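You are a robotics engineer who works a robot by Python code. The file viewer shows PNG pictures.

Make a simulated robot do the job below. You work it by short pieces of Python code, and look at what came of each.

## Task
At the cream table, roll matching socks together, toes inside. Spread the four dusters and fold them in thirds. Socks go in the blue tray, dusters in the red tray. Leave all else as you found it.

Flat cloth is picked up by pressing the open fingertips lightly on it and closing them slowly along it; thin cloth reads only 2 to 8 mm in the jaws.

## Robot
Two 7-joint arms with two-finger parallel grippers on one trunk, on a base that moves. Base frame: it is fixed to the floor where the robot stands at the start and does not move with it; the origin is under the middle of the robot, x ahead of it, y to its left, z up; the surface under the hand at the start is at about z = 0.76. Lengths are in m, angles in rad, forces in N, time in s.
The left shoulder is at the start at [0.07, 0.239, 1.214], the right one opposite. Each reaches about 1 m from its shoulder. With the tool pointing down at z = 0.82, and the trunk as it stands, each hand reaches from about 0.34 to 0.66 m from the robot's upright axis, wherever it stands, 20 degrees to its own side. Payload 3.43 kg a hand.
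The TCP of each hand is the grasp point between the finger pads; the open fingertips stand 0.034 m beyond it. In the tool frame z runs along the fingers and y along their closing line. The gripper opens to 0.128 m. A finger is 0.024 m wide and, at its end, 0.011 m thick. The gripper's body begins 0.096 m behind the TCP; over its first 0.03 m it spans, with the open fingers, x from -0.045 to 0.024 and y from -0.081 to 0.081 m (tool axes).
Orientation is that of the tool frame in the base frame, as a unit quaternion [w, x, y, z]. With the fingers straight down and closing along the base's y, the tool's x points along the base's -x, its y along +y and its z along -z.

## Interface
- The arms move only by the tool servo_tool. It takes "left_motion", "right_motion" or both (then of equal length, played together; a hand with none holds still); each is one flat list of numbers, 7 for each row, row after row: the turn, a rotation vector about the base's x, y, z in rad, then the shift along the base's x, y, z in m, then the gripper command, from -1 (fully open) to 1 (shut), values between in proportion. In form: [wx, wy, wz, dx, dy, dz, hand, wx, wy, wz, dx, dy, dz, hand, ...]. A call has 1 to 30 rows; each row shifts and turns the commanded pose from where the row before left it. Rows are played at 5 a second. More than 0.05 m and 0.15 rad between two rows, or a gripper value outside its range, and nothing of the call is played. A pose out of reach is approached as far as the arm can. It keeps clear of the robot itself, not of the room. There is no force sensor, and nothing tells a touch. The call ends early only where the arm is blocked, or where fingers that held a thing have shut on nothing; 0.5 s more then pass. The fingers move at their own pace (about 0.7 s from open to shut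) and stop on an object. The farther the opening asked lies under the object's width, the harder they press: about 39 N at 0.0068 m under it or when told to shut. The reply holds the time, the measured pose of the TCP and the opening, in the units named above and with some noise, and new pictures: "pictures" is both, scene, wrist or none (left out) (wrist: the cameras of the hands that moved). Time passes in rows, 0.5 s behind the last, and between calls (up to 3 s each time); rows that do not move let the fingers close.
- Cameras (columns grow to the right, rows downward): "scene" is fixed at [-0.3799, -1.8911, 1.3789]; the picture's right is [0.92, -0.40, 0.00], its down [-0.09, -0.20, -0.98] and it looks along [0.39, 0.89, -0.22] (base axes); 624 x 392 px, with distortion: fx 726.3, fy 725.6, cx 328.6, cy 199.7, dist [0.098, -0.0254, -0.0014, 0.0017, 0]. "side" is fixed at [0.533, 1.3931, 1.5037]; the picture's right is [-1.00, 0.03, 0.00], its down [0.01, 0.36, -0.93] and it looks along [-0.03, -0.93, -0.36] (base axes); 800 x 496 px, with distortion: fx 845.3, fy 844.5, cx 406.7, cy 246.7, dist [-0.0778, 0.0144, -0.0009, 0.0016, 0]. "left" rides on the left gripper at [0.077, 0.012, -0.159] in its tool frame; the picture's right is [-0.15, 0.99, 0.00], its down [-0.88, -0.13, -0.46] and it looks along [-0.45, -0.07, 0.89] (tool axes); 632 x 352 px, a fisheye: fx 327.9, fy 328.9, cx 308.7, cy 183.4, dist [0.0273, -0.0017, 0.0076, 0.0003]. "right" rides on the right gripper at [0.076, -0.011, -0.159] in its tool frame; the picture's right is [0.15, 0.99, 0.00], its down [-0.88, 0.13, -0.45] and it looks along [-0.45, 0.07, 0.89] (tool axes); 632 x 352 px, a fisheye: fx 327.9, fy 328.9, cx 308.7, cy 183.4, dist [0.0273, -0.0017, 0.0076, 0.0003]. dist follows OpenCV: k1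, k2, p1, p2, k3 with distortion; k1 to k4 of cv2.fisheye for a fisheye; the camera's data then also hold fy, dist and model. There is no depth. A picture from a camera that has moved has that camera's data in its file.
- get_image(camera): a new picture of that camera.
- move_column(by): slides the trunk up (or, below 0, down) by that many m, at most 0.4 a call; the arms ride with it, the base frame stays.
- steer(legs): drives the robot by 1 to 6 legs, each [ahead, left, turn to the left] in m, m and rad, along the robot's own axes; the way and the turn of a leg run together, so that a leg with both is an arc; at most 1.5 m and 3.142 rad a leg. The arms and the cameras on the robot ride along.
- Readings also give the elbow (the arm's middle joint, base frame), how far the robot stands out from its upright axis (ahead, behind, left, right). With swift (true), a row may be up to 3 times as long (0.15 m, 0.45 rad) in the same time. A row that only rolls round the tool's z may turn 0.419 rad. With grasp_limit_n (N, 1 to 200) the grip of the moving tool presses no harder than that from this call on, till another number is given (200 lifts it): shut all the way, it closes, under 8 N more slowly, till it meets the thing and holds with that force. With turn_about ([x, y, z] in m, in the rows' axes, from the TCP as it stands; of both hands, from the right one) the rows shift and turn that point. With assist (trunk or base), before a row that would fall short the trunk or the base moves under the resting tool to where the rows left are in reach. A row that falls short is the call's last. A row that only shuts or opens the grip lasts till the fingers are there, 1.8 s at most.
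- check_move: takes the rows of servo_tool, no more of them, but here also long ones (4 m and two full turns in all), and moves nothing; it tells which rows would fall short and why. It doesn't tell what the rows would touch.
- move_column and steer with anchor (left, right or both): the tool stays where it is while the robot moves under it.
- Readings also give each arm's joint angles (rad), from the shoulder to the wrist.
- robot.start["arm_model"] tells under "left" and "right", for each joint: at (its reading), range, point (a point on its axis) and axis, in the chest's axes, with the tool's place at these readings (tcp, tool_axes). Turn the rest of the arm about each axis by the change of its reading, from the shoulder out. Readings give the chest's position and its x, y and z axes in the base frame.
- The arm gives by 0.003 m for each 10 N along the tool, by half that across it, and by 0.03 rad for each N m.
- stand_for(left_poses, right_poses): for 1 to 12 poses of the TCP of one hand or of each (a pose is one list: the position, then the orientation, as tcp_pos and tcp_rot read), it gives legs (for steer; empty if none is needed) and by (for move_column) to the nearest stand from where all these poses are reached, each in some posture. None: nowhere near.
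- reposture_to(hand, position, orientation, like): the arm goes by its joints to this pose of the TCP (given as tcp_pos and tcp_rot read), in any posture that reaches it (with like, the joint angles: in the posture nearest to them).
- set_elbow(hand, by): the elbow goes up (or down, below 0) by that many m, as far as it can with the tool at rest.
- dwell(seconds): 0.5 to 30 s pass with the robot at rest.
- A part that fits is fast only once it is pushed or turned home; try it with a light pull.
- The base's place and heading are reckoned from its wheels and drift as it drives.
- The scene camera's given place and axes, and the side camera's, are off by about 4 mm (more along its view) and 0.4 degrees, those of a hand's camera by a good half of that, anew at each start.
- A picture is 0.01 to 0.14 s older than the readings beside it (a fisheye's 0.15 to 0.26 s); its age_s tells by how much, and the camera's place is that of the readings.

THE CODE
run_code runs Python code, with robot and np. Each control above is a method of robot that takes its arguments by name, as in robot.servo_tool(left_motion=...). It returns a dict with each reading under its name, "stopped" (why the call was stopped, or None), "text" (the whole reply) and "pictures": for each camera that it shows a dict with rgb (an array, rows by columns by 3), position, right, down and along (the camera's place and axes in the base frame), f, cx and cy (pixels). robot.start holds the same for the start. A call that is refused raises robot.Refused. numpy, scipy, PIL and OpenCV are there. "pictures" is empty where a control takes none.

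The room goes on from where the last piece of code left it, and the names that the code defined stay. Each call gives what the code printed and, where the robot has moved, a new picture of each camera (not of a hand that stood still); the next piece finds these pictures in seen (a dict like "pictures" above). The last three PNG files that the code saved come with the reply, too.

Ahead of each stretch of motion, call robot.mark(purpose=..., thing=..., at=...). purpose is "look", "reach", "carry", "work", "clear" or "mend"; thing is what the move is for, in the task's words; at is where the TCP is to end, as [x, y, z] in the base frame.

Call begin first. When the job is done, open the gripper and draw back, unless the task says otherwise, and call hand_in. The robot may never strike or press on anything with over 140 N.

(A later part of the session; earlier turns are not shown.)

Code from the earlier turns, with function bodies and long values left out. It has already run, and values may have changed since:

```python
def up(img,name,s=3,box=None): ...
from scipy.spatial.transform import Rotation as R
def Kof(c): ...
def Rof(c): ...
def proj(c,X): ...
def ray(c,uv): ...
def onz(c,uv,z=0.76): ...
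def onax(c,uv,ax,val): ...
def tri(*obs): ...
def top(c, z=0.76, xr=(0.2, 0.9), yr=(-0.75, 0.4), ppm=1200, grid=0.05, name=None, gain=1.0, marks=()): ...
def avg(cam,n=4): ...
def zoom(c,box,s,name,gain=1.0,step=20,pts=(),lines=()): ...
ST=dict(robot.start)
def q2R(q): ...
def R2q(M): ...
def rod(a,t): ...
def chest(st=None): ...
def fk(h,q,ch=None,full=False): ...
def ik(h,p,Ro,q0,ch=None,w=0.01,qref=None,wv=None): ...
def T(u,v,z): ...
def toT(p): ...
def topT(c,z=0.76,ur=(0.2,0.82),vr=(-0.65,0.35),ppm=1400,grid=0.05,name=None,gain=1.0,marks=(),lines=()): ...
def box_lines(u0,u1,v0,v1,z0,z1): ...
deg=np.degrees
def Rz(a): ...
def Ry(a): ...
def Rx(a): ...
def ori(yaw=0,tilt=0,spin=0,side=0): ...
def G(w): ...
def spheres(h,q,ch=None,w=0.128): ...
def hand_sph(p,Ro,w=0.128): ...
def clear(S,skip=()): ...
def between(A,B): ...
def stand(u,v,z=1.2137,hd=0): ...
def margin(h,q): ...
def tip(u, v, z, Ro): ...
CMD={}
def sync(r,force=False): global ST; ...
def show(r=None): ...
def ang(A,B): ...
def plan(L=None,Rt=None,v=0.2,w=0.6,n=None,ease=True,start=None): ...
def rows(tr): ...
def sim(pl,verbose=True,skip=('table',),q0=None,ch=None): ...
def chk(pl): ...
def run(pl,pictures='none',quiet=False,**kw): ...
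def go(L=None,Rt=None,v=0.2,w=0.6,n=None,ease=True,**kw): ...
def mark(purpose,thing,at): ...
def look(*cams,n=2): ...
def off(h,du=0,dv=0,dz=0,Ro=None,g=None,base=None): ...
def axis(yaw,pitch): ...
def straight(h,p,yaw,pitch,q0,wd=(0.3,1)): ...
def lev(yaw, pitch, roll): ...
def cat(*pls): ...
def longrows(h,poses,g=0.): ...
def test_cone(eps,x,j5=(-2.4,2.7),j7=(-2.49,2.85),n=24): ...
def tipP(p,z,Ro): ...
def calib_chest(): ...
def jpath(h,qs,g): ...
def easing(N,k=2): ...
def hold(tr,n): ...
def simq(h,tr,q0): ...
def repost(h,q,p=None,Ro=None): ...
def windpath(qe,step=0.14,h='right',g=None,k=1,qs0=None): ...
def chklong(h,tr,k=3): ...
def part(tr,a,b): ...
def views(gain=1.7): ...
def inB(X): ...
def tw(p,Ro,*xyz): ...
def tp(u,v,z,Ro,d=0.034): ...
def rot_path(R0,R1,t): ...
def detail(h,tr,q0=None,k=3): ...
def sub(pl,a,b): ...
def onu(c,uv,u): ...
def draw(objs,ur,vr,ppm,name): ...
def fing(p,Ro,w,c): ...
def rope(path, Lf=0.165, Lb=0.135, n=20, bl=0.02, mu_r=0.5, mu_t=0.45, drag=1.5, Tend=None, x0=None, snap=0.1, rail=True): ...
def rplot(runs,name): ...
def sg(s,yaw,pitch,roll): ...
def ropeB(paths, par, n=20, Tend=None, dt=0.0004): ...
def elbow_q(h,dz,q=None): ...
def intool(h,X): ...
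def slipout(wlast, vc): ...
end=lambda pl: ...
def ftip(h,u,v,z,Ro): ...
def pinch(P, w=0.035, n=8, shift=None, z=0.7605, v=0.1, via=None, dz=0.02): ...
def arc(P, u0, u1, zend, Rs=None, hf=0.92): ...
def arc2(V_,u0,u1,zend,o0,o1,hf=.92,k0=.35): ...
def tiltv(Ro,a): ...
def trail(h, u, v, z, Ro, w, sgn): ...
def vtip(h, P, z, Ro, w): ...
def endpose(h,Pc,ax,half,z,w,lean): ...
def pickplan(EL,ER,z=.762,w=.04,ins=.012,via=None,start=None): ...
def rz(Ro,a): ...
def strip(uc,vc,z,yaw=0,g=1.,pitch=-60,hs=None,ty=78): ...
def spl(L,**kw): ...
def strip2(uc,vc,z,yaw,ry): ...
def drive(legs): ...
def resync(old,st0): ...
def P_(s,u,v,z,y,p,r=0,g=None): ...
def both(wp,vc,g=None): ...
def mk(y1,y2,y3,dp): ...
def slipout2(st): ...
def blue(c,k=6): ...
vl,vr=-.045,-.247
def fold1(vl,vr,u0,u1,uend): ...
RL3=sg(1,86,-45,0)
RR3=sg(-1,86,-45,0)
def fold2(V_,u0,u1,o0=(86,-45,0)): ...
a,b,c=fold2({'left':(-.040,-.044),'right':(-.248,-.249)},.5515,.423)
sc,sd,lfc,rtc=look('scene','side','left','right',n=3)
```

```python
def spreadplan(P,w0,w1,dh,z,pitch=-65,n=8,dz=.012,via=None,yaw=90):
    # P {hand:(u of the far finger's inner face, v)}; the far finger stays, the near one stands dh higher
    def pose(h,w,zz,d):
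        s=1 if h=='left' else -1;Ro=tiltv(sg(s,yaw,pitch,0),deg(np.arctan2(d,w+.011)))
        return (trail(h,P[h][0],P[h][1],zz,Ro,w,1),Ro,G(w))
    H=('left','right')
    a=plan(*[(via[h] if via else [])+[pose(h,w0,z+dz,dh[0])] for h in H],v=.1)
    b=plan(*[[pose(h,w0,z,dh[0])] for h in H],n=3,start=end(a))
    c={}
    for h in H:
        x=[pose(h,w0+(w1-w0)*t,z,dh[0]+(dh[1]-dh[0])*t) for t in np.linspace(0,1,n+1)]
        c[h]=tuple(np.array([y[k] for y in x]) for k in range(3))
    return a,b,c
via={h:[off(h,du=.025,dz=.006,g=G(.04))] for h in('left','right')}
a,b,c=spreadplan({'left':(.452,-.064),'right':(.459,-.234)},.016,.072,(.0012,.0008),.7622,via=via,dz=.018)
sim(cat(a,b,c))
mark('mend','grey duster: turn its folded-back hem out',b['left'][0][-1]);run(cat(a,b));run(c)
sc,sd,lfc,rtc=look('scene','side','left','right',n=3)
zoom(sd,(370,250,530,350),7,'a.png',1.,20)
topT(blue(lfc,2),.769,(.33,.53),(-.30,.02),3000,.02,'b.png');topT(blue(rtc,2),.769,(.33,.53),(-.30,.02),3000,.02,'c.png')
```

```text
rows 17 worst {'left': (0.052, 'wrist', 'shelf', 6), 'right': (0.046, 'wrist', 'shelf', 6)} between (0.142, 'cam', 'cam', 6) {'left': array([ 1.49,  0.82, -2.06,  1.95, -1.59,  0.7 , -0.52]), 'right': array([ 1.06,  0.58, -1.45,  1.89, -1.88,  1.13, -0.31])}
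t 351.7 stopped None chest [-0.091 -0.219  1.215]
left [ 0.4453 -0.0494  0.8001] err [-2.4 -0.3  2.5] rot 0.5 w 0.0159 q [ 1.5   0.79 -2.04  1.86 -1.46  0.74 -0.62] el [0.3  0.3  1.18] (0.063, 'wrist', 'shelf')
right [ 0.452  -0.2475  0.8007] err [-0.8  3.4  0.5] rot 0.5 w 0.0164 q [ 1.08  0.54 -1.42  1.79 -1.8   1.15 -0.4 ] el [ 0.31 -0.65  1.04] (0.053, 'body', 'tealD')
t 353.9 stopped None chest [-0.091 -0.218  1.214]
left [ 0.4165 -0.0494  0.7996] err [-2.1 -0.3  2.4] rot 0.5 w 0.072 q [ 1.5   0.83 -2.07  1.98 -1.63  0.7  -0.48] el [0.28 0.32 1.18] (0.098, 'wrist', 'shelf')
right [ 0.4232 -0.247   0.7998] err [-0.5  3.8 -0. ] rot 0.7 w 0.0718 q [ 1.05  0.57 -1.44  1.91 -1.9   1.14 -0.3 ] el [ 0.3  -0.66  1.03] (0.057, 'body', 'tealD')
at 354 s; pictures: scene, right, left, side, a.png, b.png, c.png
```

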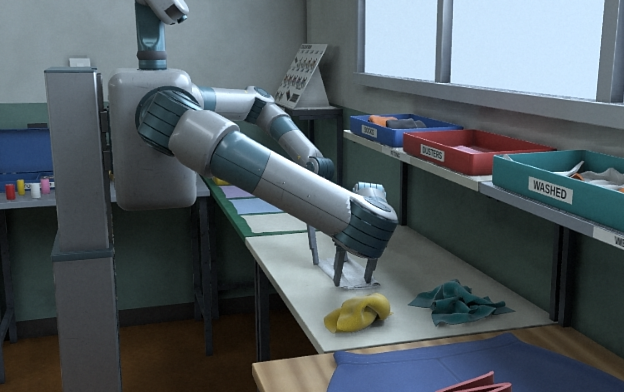

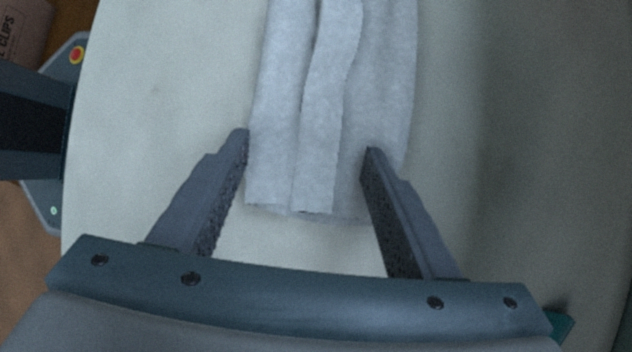

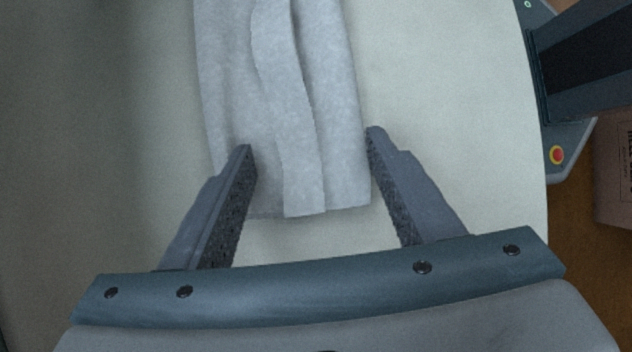

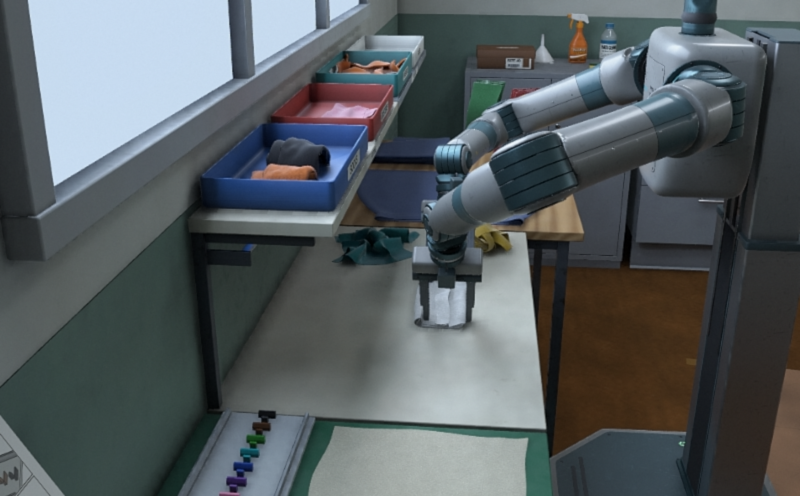

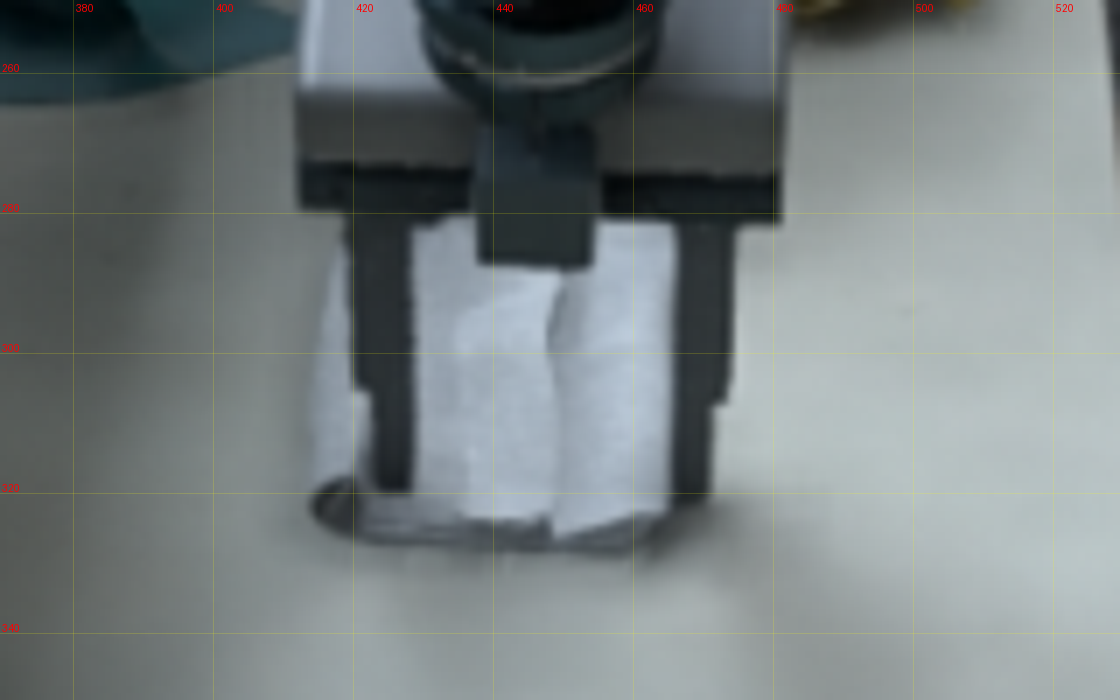

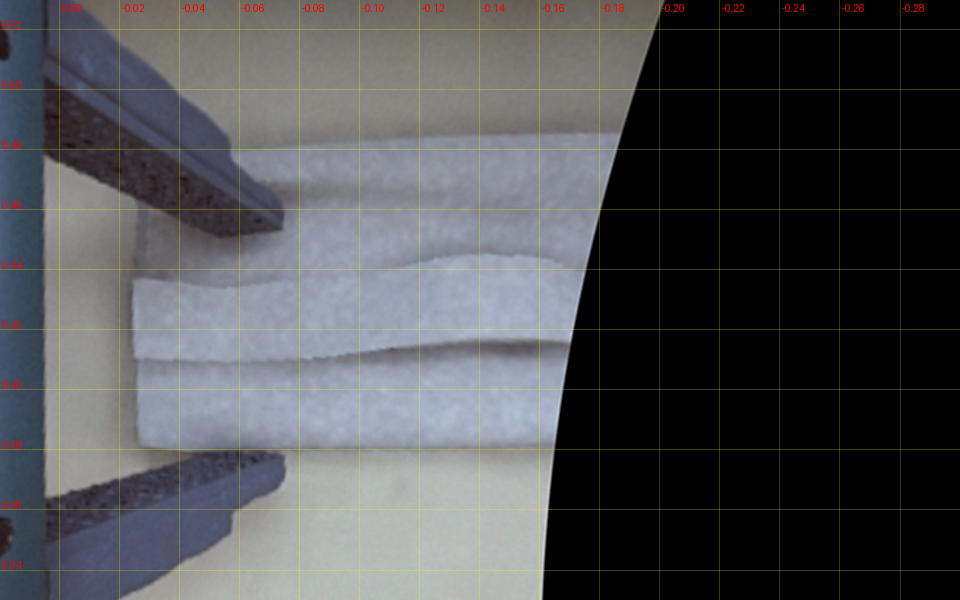

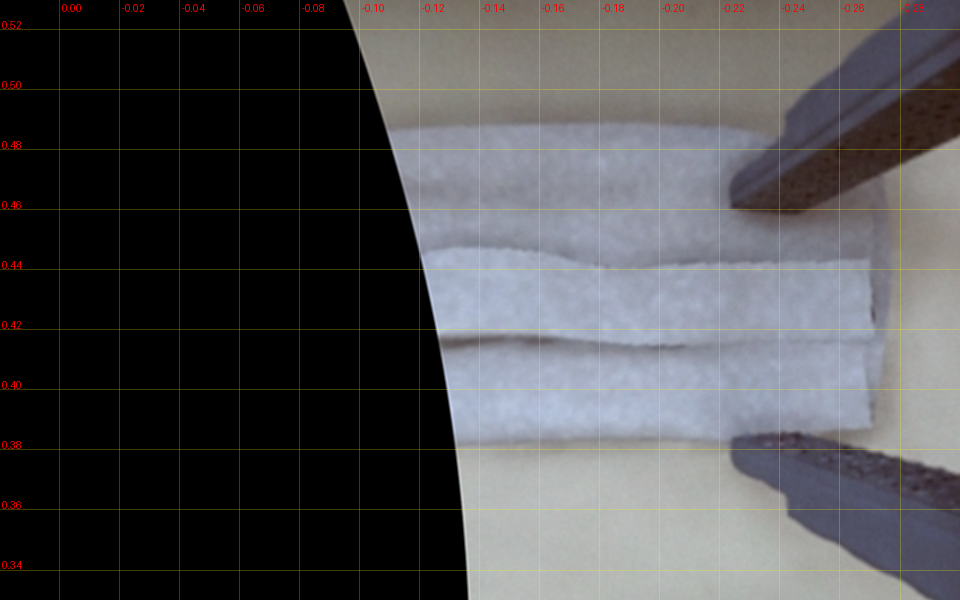

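```python
def tr_(h,u,v,z,w,pitch=-65,tl=0,sgn=1,yaw=90):
    Ro=tiltv(sg(1 if h=='left' else -1,yaw,pitch,0),tl);return (trail(h,u,v,z,Ro,w,sgn),Ro,G(w))
a=plan([tr_('left',.452,-.064,.7646,.072,tl=.5),tr_('left',.423,-.064,.7646,.072,tl=.5)],[tr_('right',.459,-.234,.7646,.072,tl=.5),tr_('right',.430,-.234,.7646,.072,tl=.5)],v=.03)
sim(a);run(a)
sc,sd,lfc,rtc=look('scene','side','left','right',n=3)
zoom(sd,(370,250,530,350),7,'a.png',1.,20)
topT(blue(lfc,2),.769,(.33,.53),(-.30,.02),3000,.02,'b.png');topT(blue(rtc,2),.769,(.33,.53),(-.30,.02),3000,.02,'c.png')
```

```text
rows 7 worst {'left': (0.092, 'wrist', 'shelf', 1), 'right': (0.055, 'body', 'tealD', 1)} between (0.142, 'cam', 'cam', 1) {'left': array([ 1.49,  0.85, -2.08,  2.04, -1.69,  0.69, -0.42]), 'right': array([ 1.04,  0.6 , -1.45,  1.98, -1.94,  1.15, -0.24])}
t 355.8 stopped None chest [-0.091 -0.218  1.214]
left [ 0.3875 -0.0489  0.8006] err [-2.   0.3  1. ] rot 0.4 w 0.0718 q [ 1.52  0.86 -2.1   2.06 -1.72  0.68 -0.38] el [0.28 0.32 1.18] (0.124, 'wrist', 'shelf')
right [ 0.394  -0.2475  0.8012] err [-0.6  3.3 -1. ] rot 0.5 w 0.0715 q [ 1.05  0.6  -1.46  2.   -1.94  1.14 -0.23] el [ 0.3  -0.67  1.03] (0.069, 'body', 'tealD')
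at 356 s; pictures: scene, right, left, side, a.png, b.png, c.png
```

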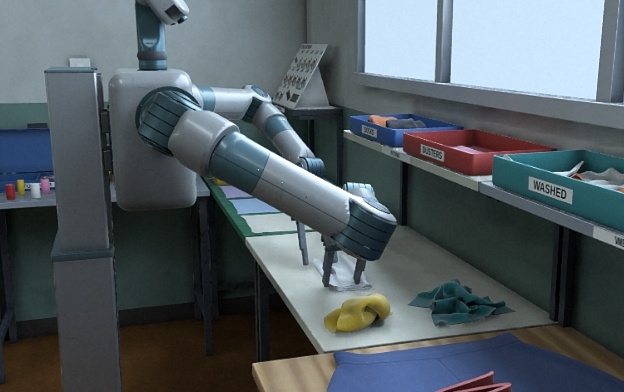

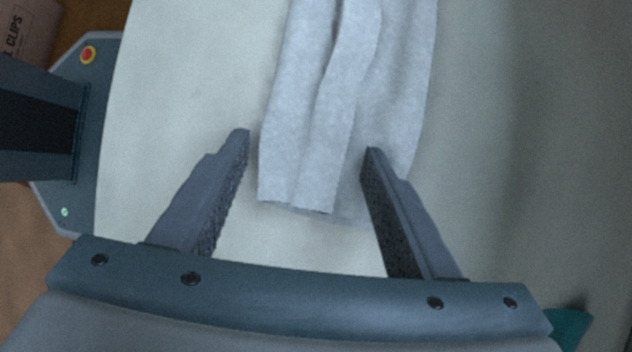

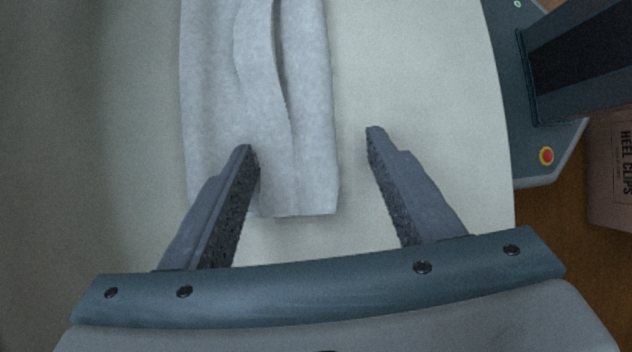

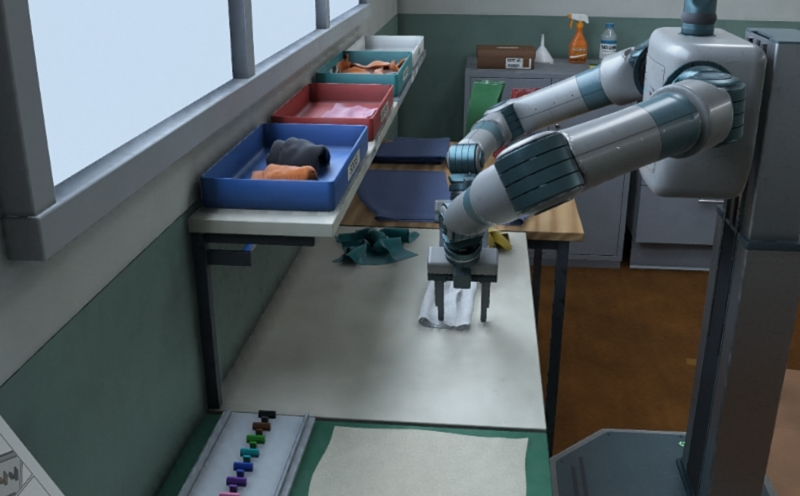

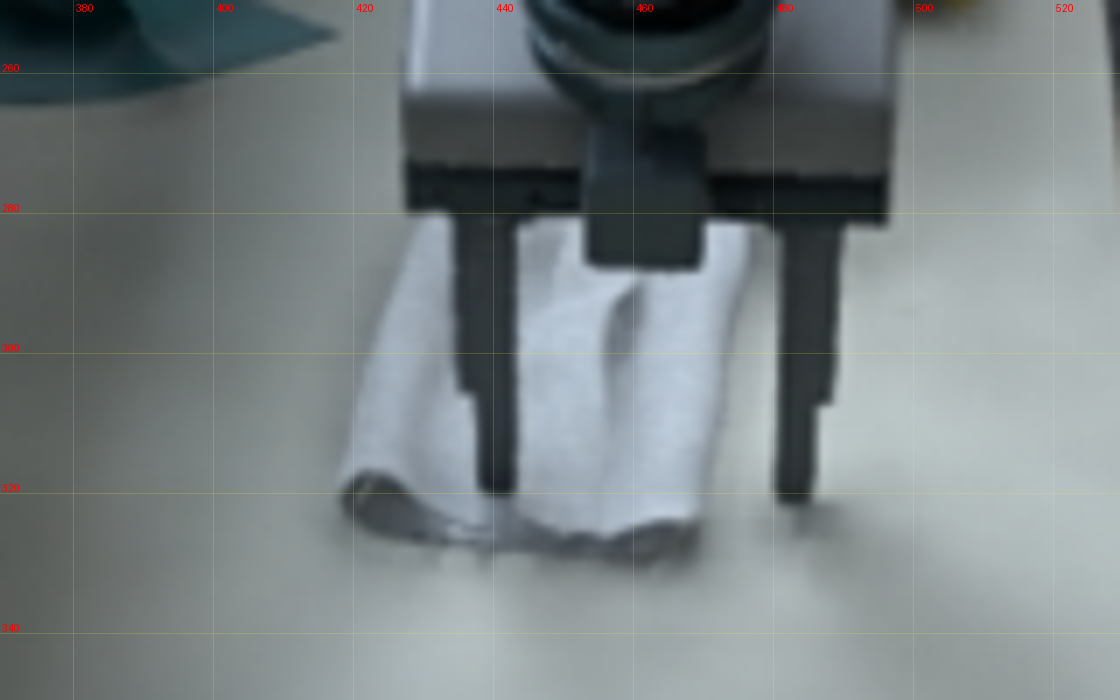

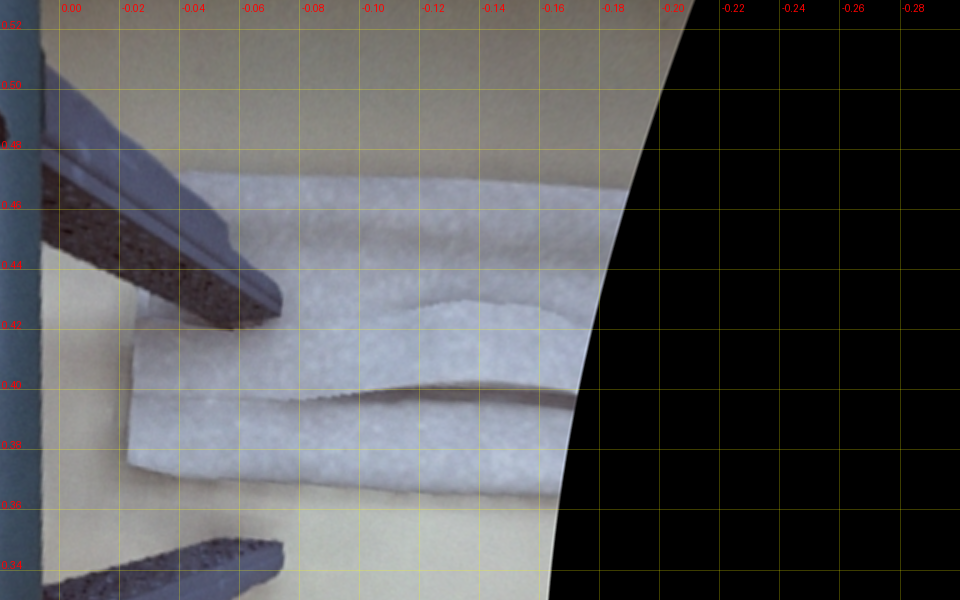

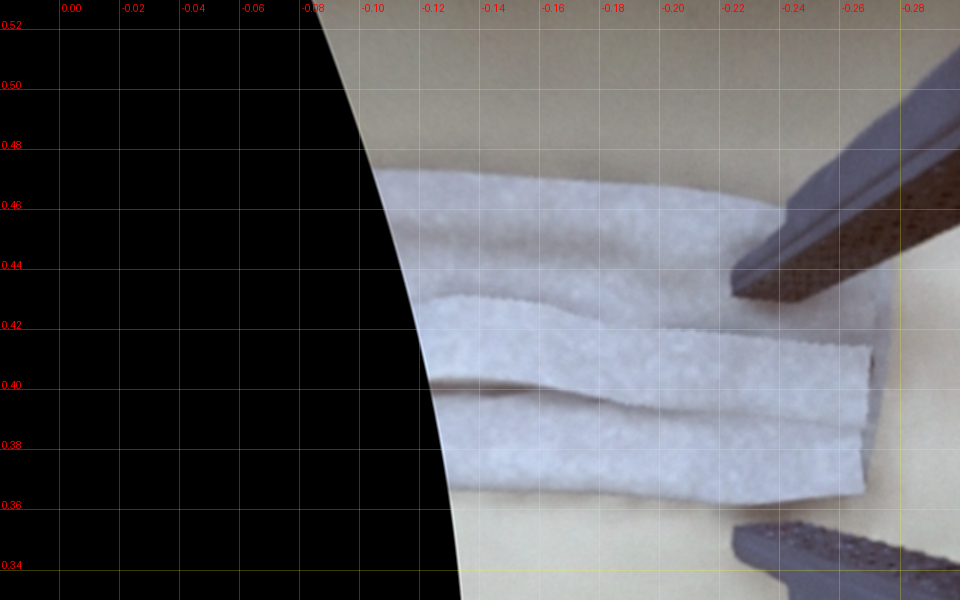

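```python
def rerr(h): return deg(toT(R.from_matrix(q2R(ST[h+'_tcp_rot'])@CMD[h][1].T).as_rotvec())).round(2)
E={h:[] for h in CMD}
for i in range(4):
    r=robot.get_image(camera='side')
    if 'left_tcp_rot' in r: sync(r)
    for h in CMD: E[h].append(rerr(h))
print(E,[k for k in r if k!='pictures'])
sc,sd=look('scene','side',n=8)
zoom(sd,(405,270,495,340),12,'a.png',.8,20);zoom(sc,(300,245,390,305),12,'b.png',.8,20)
```

```text
{'left': [array([ 0.19, -0.12,  0.33]), array([ 0.19, -0.12,  0.33]), array([ 0.19, -0.12,  0.33]), array([ 0.19, -0.12,  0.33])], 'right': [array([0.34, 0.06, 0.36]), array([0.34, 0.06, 0.36]), array([0.34, 0.06, 0.36]), array([0.34, 0.06, 0.36])]} ['stopped', 'text', 'taken']
at 356 s; pictures: a.png, b.png
```

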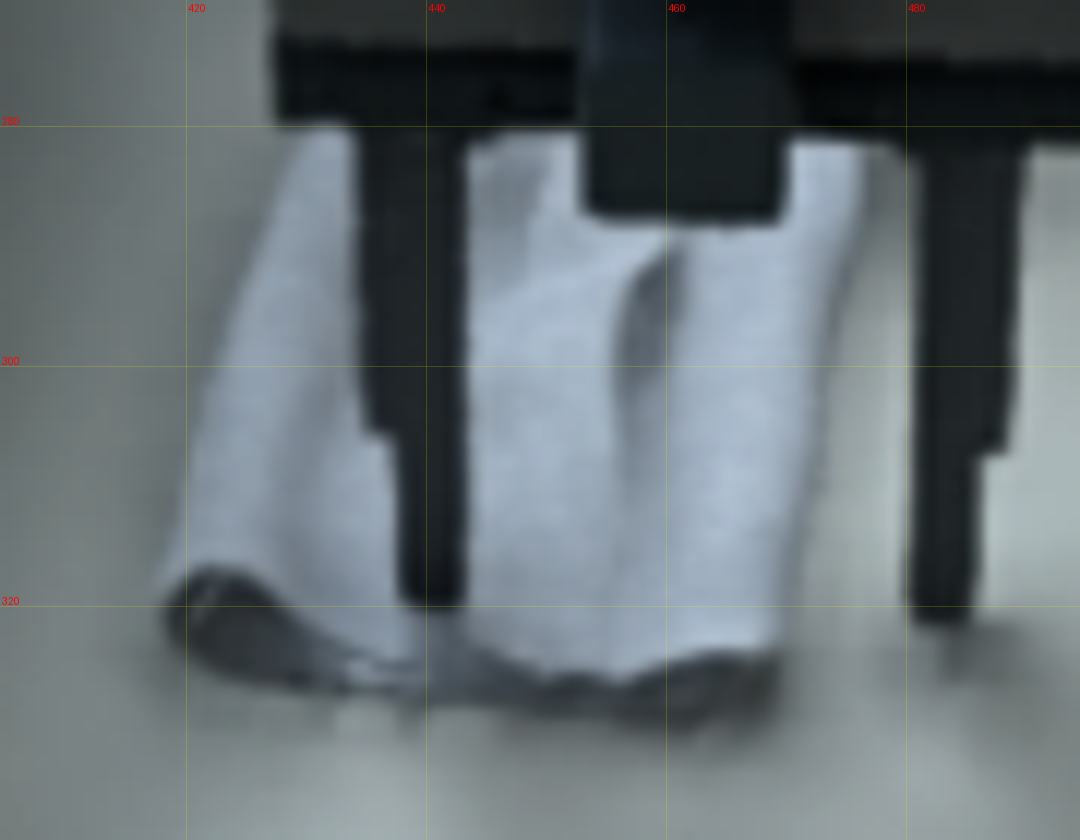

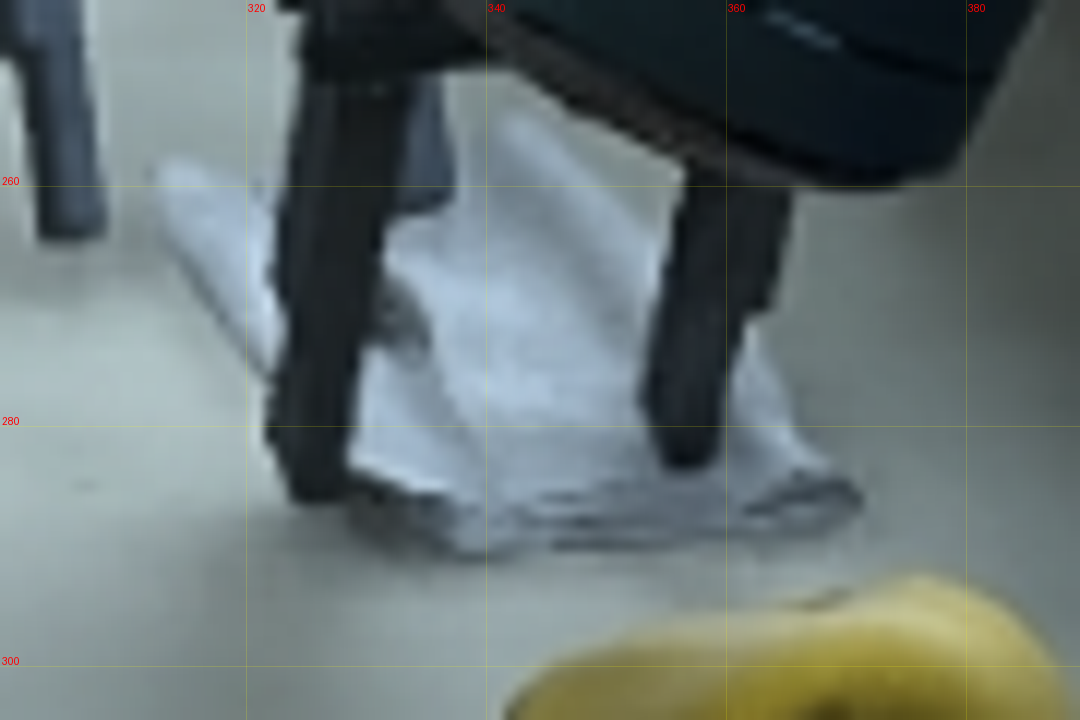

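```python
P={'left':(.4405,-.058),'right':(.4345,-.238)}
H=('left','right')
def ps(h,w,z,dh): return tr_(h,P[h][0],P[h][1],z,w,tl=deg(np.arctan2(dh,w+.011)))
a=plan(*[[off(h,dz=.016,g=G(.06)),ps(h,0,.783,.0003)] for h in H],n=6)
a={h:hold(t,8) for h,t in a.items()}
b=plan(*[[ps(h,0,.7615,.0003)] for h in H],n=3,start=end(a))
c={}
for h in H:
    x=[ps(h,w,.7615,dh) for w,dh in((0,.0003),(.006,.0004),(.012,.0005),(.017,.0005),(.022,.0006),(.028,.001),(.035,.0016),(.042,.0024),(.05,.0035),(.058,.005))]
    c[h]=tuple(np.array([y[k] for y in x]) for k in range(3))
sim(cat(a,b,c));run(cat(a,b))
lfc,rtc=look('left','right',n=3)
zoom(lfc,(200,60,420,240),4,'b.png',.9,20);zoom(rtc,(200,60,420,240),4,'c.png',.9,20)
```

```text
rows 19 worst {'left': (0.058, 'wrist', 'shelf', 6), 'right': (0.049, 'body', 'tealD', 10)} between (0.142, 'cam', 'cam', 1) {'left': array([ 1.5 ,  0.82, -2.06,  1.91, -1.47,  0.73, -0.6 ]), 'right': array([ 1.06,  0.59, -1.45,  1.9 , -1.82,  1.15, -0.31])}
t 358.2 stopped None chest [-0.092 -0.219  1.215]
left [ 0.4409 -0.0438  0.7997] err [-2.7 -0.7  3.3] rot 0.4 w 0.0 q [ 1.51  0.81 -2.06  1.88 -1.5   0.71 -0.6 ] el [0.29 0.31 1.18] (0.07, 'wrist', 'shelf')
right [ 0.4349 -0.251   0.7998] err [-0.8  3.9  0.8] rot 0.7 w 0.0 q [ 1.07  0.57 -1.44  1.85 -1.84  1.13 -0.36] el [ 0.31 -0.66  1.04] (0.052, 'body', 'tealD')
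at 358 s; pictures: scene, right, left, side, b.png, c.png
```

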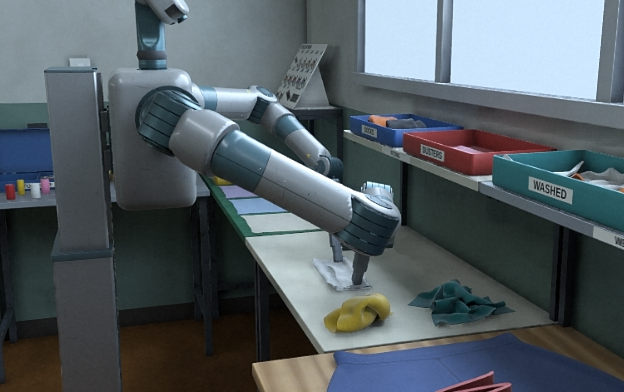

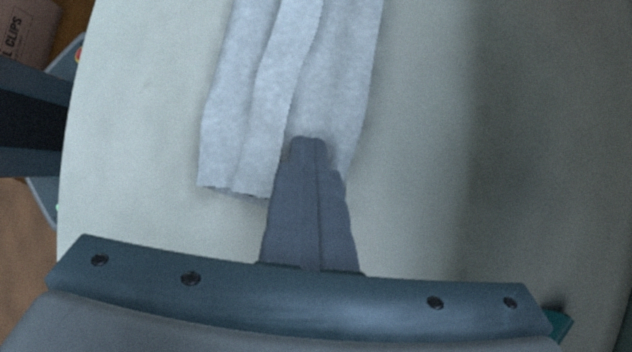

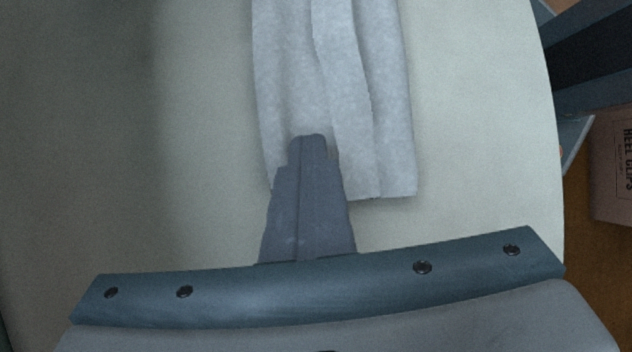

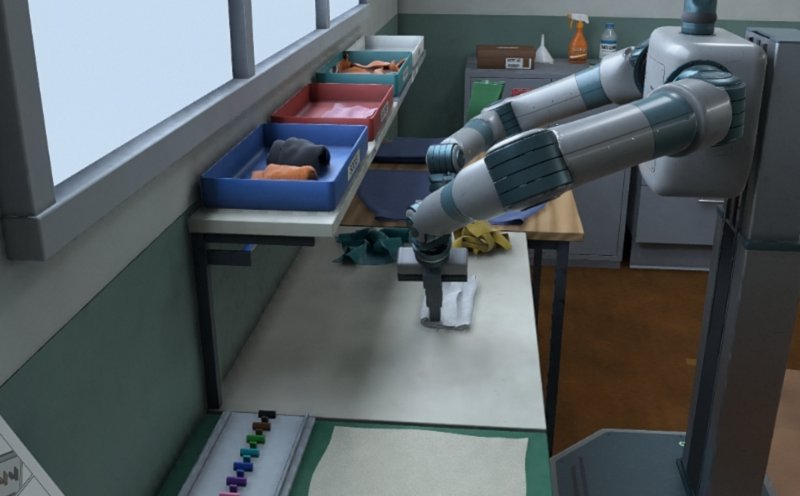

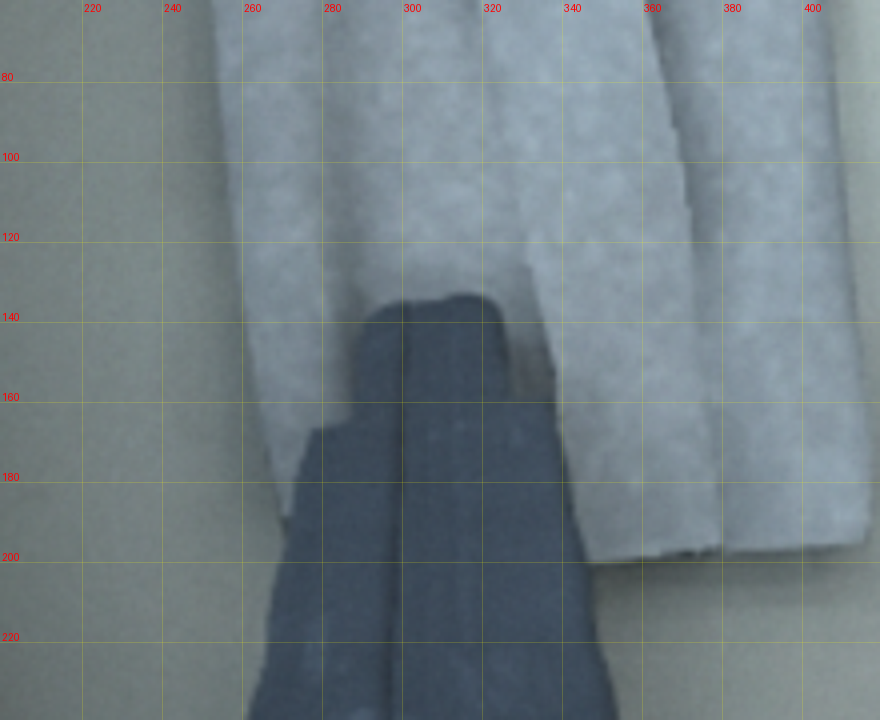

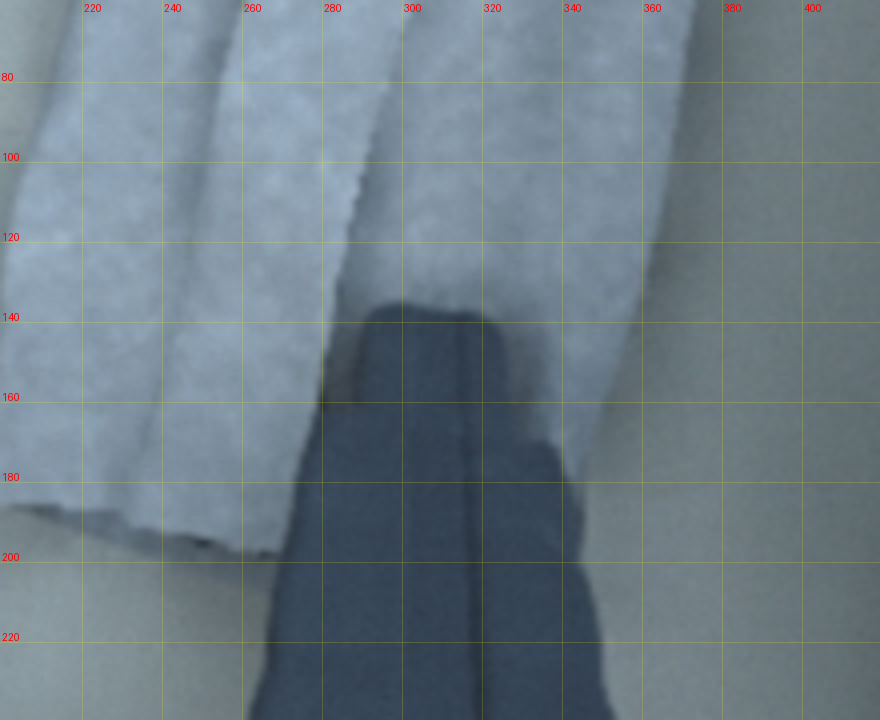

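```python
run(c)
sc,sd,lfc,rtc=look('scene','side','left','right',n=3)
zoom(sd,(370,250,530,350),7,'a.png',1.,20)
topT(blue(lfc,2),.769,(.33,.53),(-.30,.02),3000,.02,'b.png');topT(blue(rtc,2),.769,(.33,.53),(-.30,.02),3000,.02,'c.png')
```

```text
t 360.8 stopped None chest [-0.092 -0.219  1.215]
left [ 0.4144 -0.0438  0.8015] err [-1.7 -0.7  2.6] rot 0.6 w 0.058 q [ 1.51  0.83 -2.06  1.94 -1.51  0.73 -0.56] el [0.28 0.32 1.18] (0.088, 'wrist', 'shelf')
right [ 0.4076 -0.2501  0.8021] err [-0.6  4.7  0.6] rot 0.7 w 0.0585 q [ 1.06  0.58 -1.44  1.91 -1.83  1.16 -0.3 ] el [ 0.3  -0.67  1.03] (0.057, 'body', 'tealD')
at 361 s; pictures: scene, right, left, side, a.png, b.png, c.png
```

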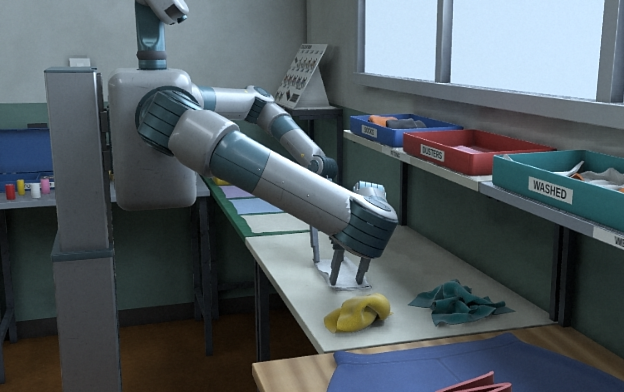

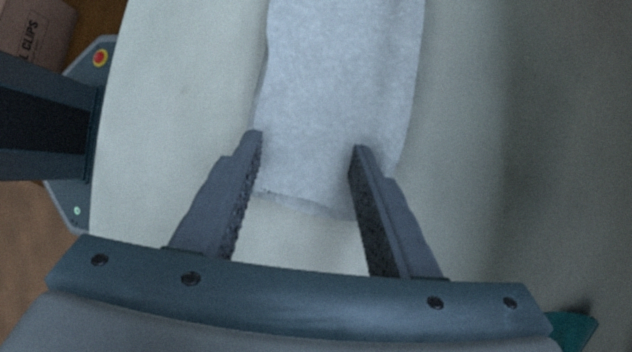

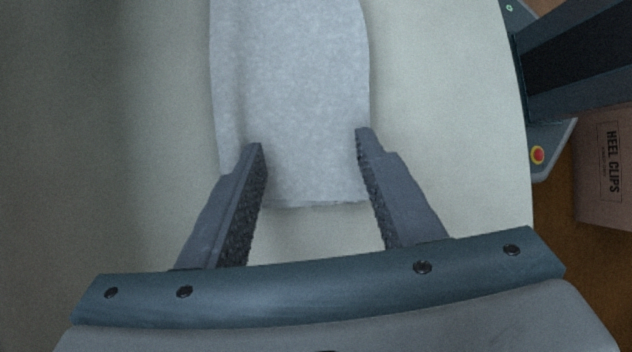

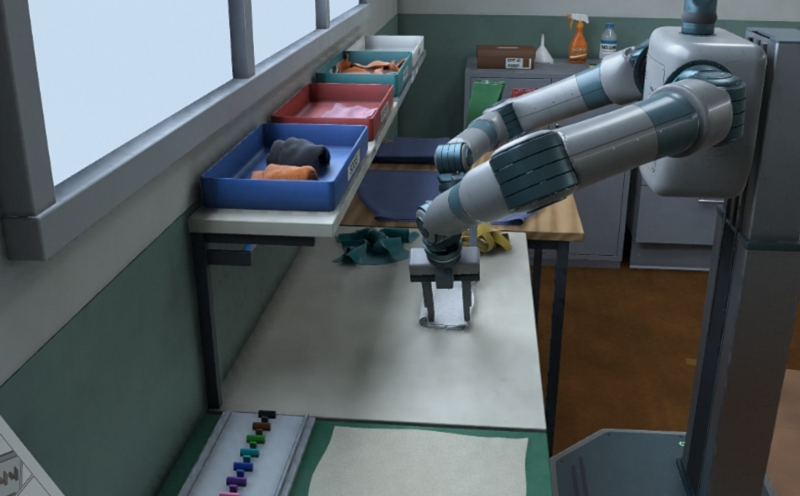

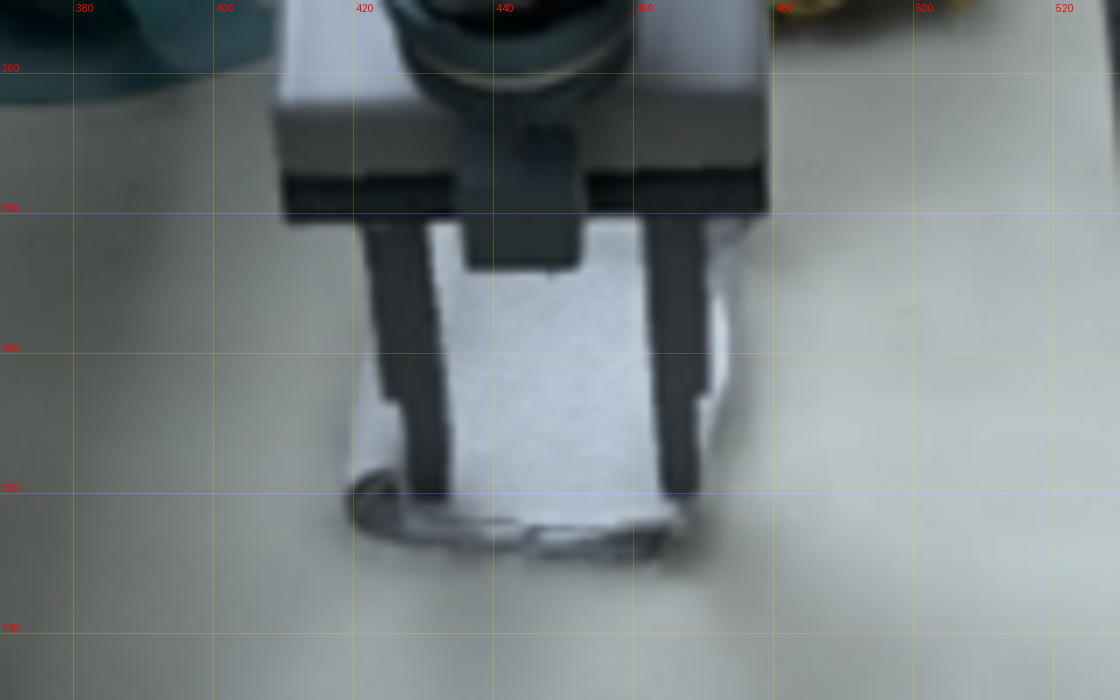

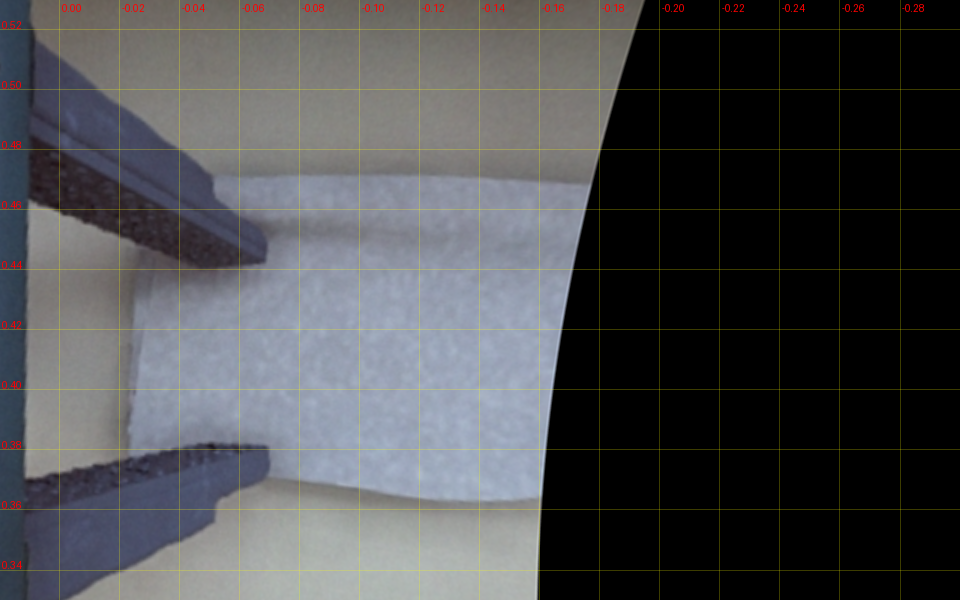

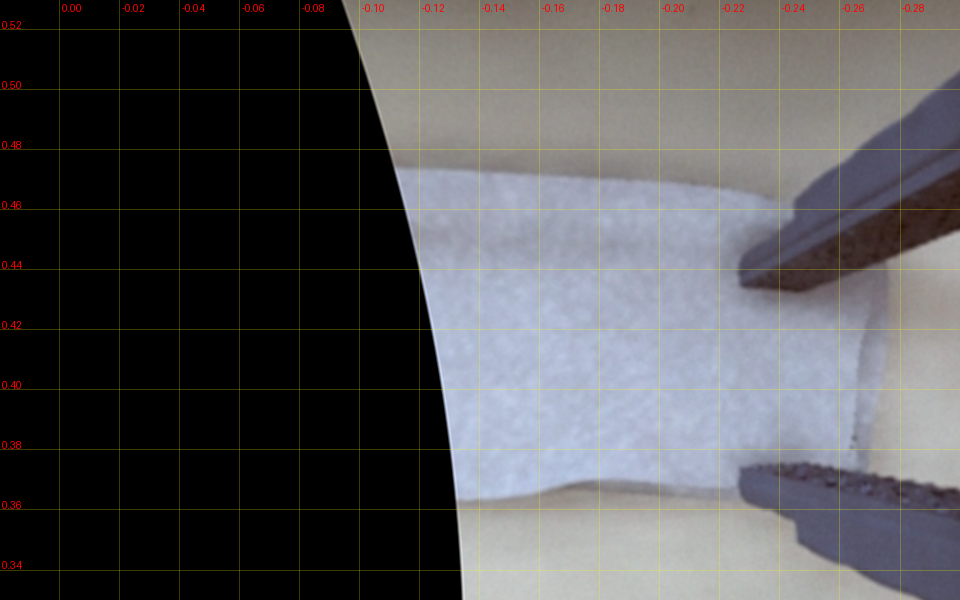

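```python
RLp=rz(sg(1,79,-60,0),-2.3);RRp=rz(sg(-1,79,-60,0),-2.3)
PL,PR=(.408,-.056),(.400,-.236)
via={h:[off(h,dz=.012)] for h in H}
a,b,c=pinch({'left':(*PL,RLp),'right':(*PR,RRp)},w=.039,n=9,shift={'left':(0,0),'right':(0,0)},dz=.017,z=.7598,via=via)
sim(cat(a,b,c))
mark('reach','folded grey duster: both ends',b['left'][0][-1]);run(cat(a,b,c))
sc,sd,lfc,rtc=look('scene','side','left','right',n=3)
zoom(sd,(405,270,495,340),10,'a.png',.9,20)
zoom(lfc,(190,20,430,240),4,'b.png',.9,20);zoom(rtc,(190,20,430,240),4,'c.png',.9,20)
```

```text
rows 17 worst {'left': (0.078, 'wrist', 'shelf', 1), 'right': (0.055, 'body', 'yellow', 7)} between (0.152, 'cam', 'cam', 1) {'left': array([ 1.45,  0.91, -2.06,  2.01, -1.73,  0.58, -0.35]), 'right': array([ 0.94,  0.65, -1.4 ,  2.05, -2.11,  1.08,  0.01])}
!! clock: 365.1
left_tcp_pos: [0.3986, -0.0903, 0.7997]
left_tcp_rot: [0.181, 0.693, -0.672, 0.188]
left_gripper_width: 0.0156
left_joint angles: [1.473, 0.922, -2.073, 2.04, -1.751, 0.578, -0.304]
left_elbow: [0.297, 0.308, 1.171]
right_tcp_pos: [0.3622, -0.2983, 0.7999]
right_tcp_rot: [-0.151, 0.791, 0.551, 0.219]
right_gripper_width: 0.0164
right_joint angles: [0.958, 0.648, -1.414, 2.068, -2.122, 1.061, 0.03]
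right_elbow: [0.181, -0.722, 1.011]
left joints allow a turn about the tool's z of: [2.793, -3.316]
right joints allow a turn about the tool's z of: [3.84, -4.189]
trunk travel left (down, up): [-0.694, 0.246]
robot x, y, heading: [-0.1212, -0.2053, -0.134]
stands out: [0.56, 0.3, 0.65, 0.54]
chest position: [-0.1185, -0.205, 1.2136]
chest axes: [[0.9914, -0.1308, -0.0035], [0.1308, 0.9914, -0.0005], [0.0036, 0.0001, 1.0]]
stopped in row 12 (left hand): the held thing left the tool; the commanded pose is now the measured one
t 365.1 stopped stopped in row 12 (left hand): the held thing left the tool; the commanded pose is now the measured one chest [-0.091 -0.218  1.214]
left [ 0.4068 -0.0389  0.7997] err [-0.9 -0.2  5.8] rot 0.5 w 0.0156 q [ 1.47  0.92 -2.07  2.04 -1.75  0.58 -0.3 ] el [0.26 0.34 1.17] (0.129, 'wrist', 'shelf')
right [ 0.3972 -0.2499  0.7999] err [0.7 5.2 3.4] rot 0.9 w 0.0164 q [ 0.96  0.65 -1.41  2.07 -2.12  1.06  0.03] el [ 0.27 -0.69  1.01] (0.06, 'body', 'yellow')
Traceback (most recent call last):
  File "code124", line 6, in <module>
    mark('reach','folded grey duster: both ends',b['left'][0][-1]);run(cat(a,b,c))
                                                                   ~~~^^^^^^^^^^^^
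  File "code8", line 72, in run
    print('!!',r['text']);show();sync(r,True);raise RuntimeError('move fell short')
                                              ^^^^^^^^^^^^^^^^^^^^^^^^^^^^^^^^^^^^^
RuntimeError: move fell short
at 365 s; pictures: scene, right, left, side
```

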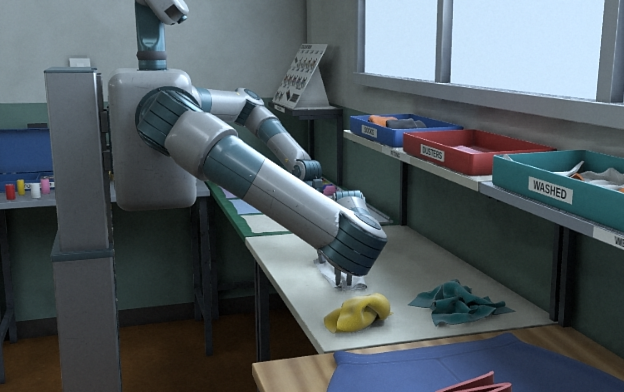

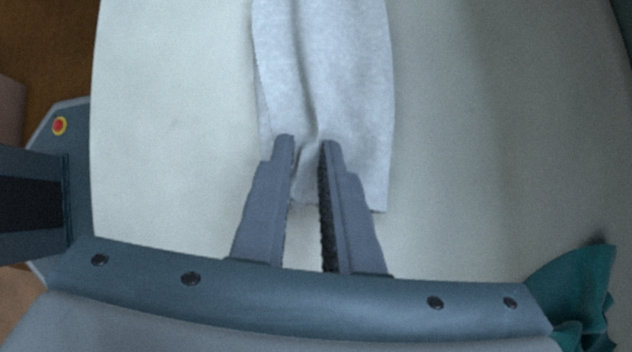

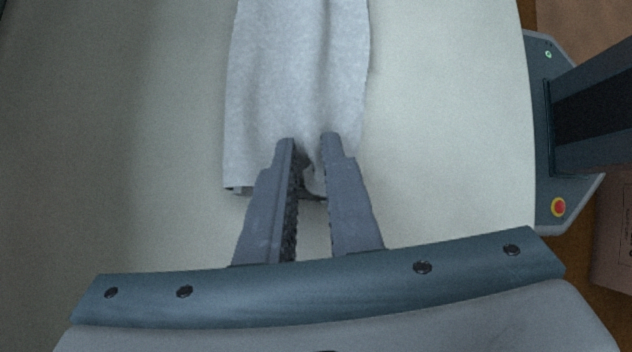

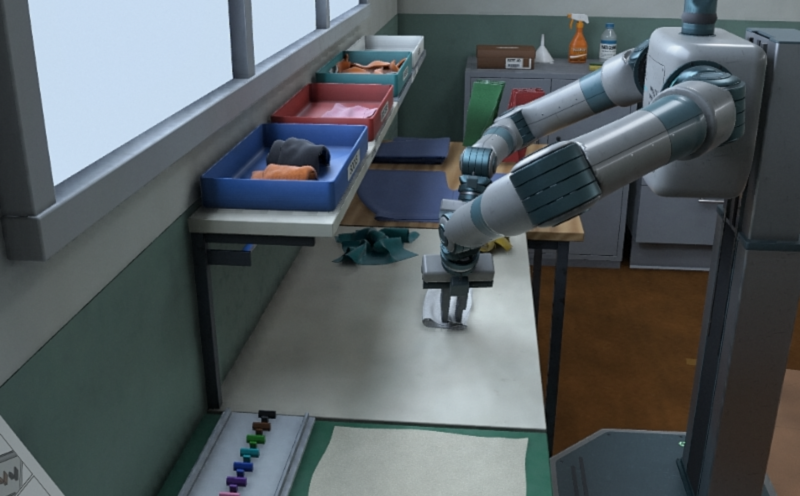

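```python
CMD['left'][2]=G(.0156);CMD['right'][2]=G(.0164)
sc,sd,lfc,rtc=look('scene','side','left','right',n=5)
zoom(sd,(410,290,480,340),14,'a.png',.8,20)
zoom(lfc,(210,80,400,230),5,'b.png',.8,20);zoom(rtc,(220,80,410,230),5,'c.png',.8,20)
```

```text
at 365 s; pictures: a.png, b.png, c.png
```

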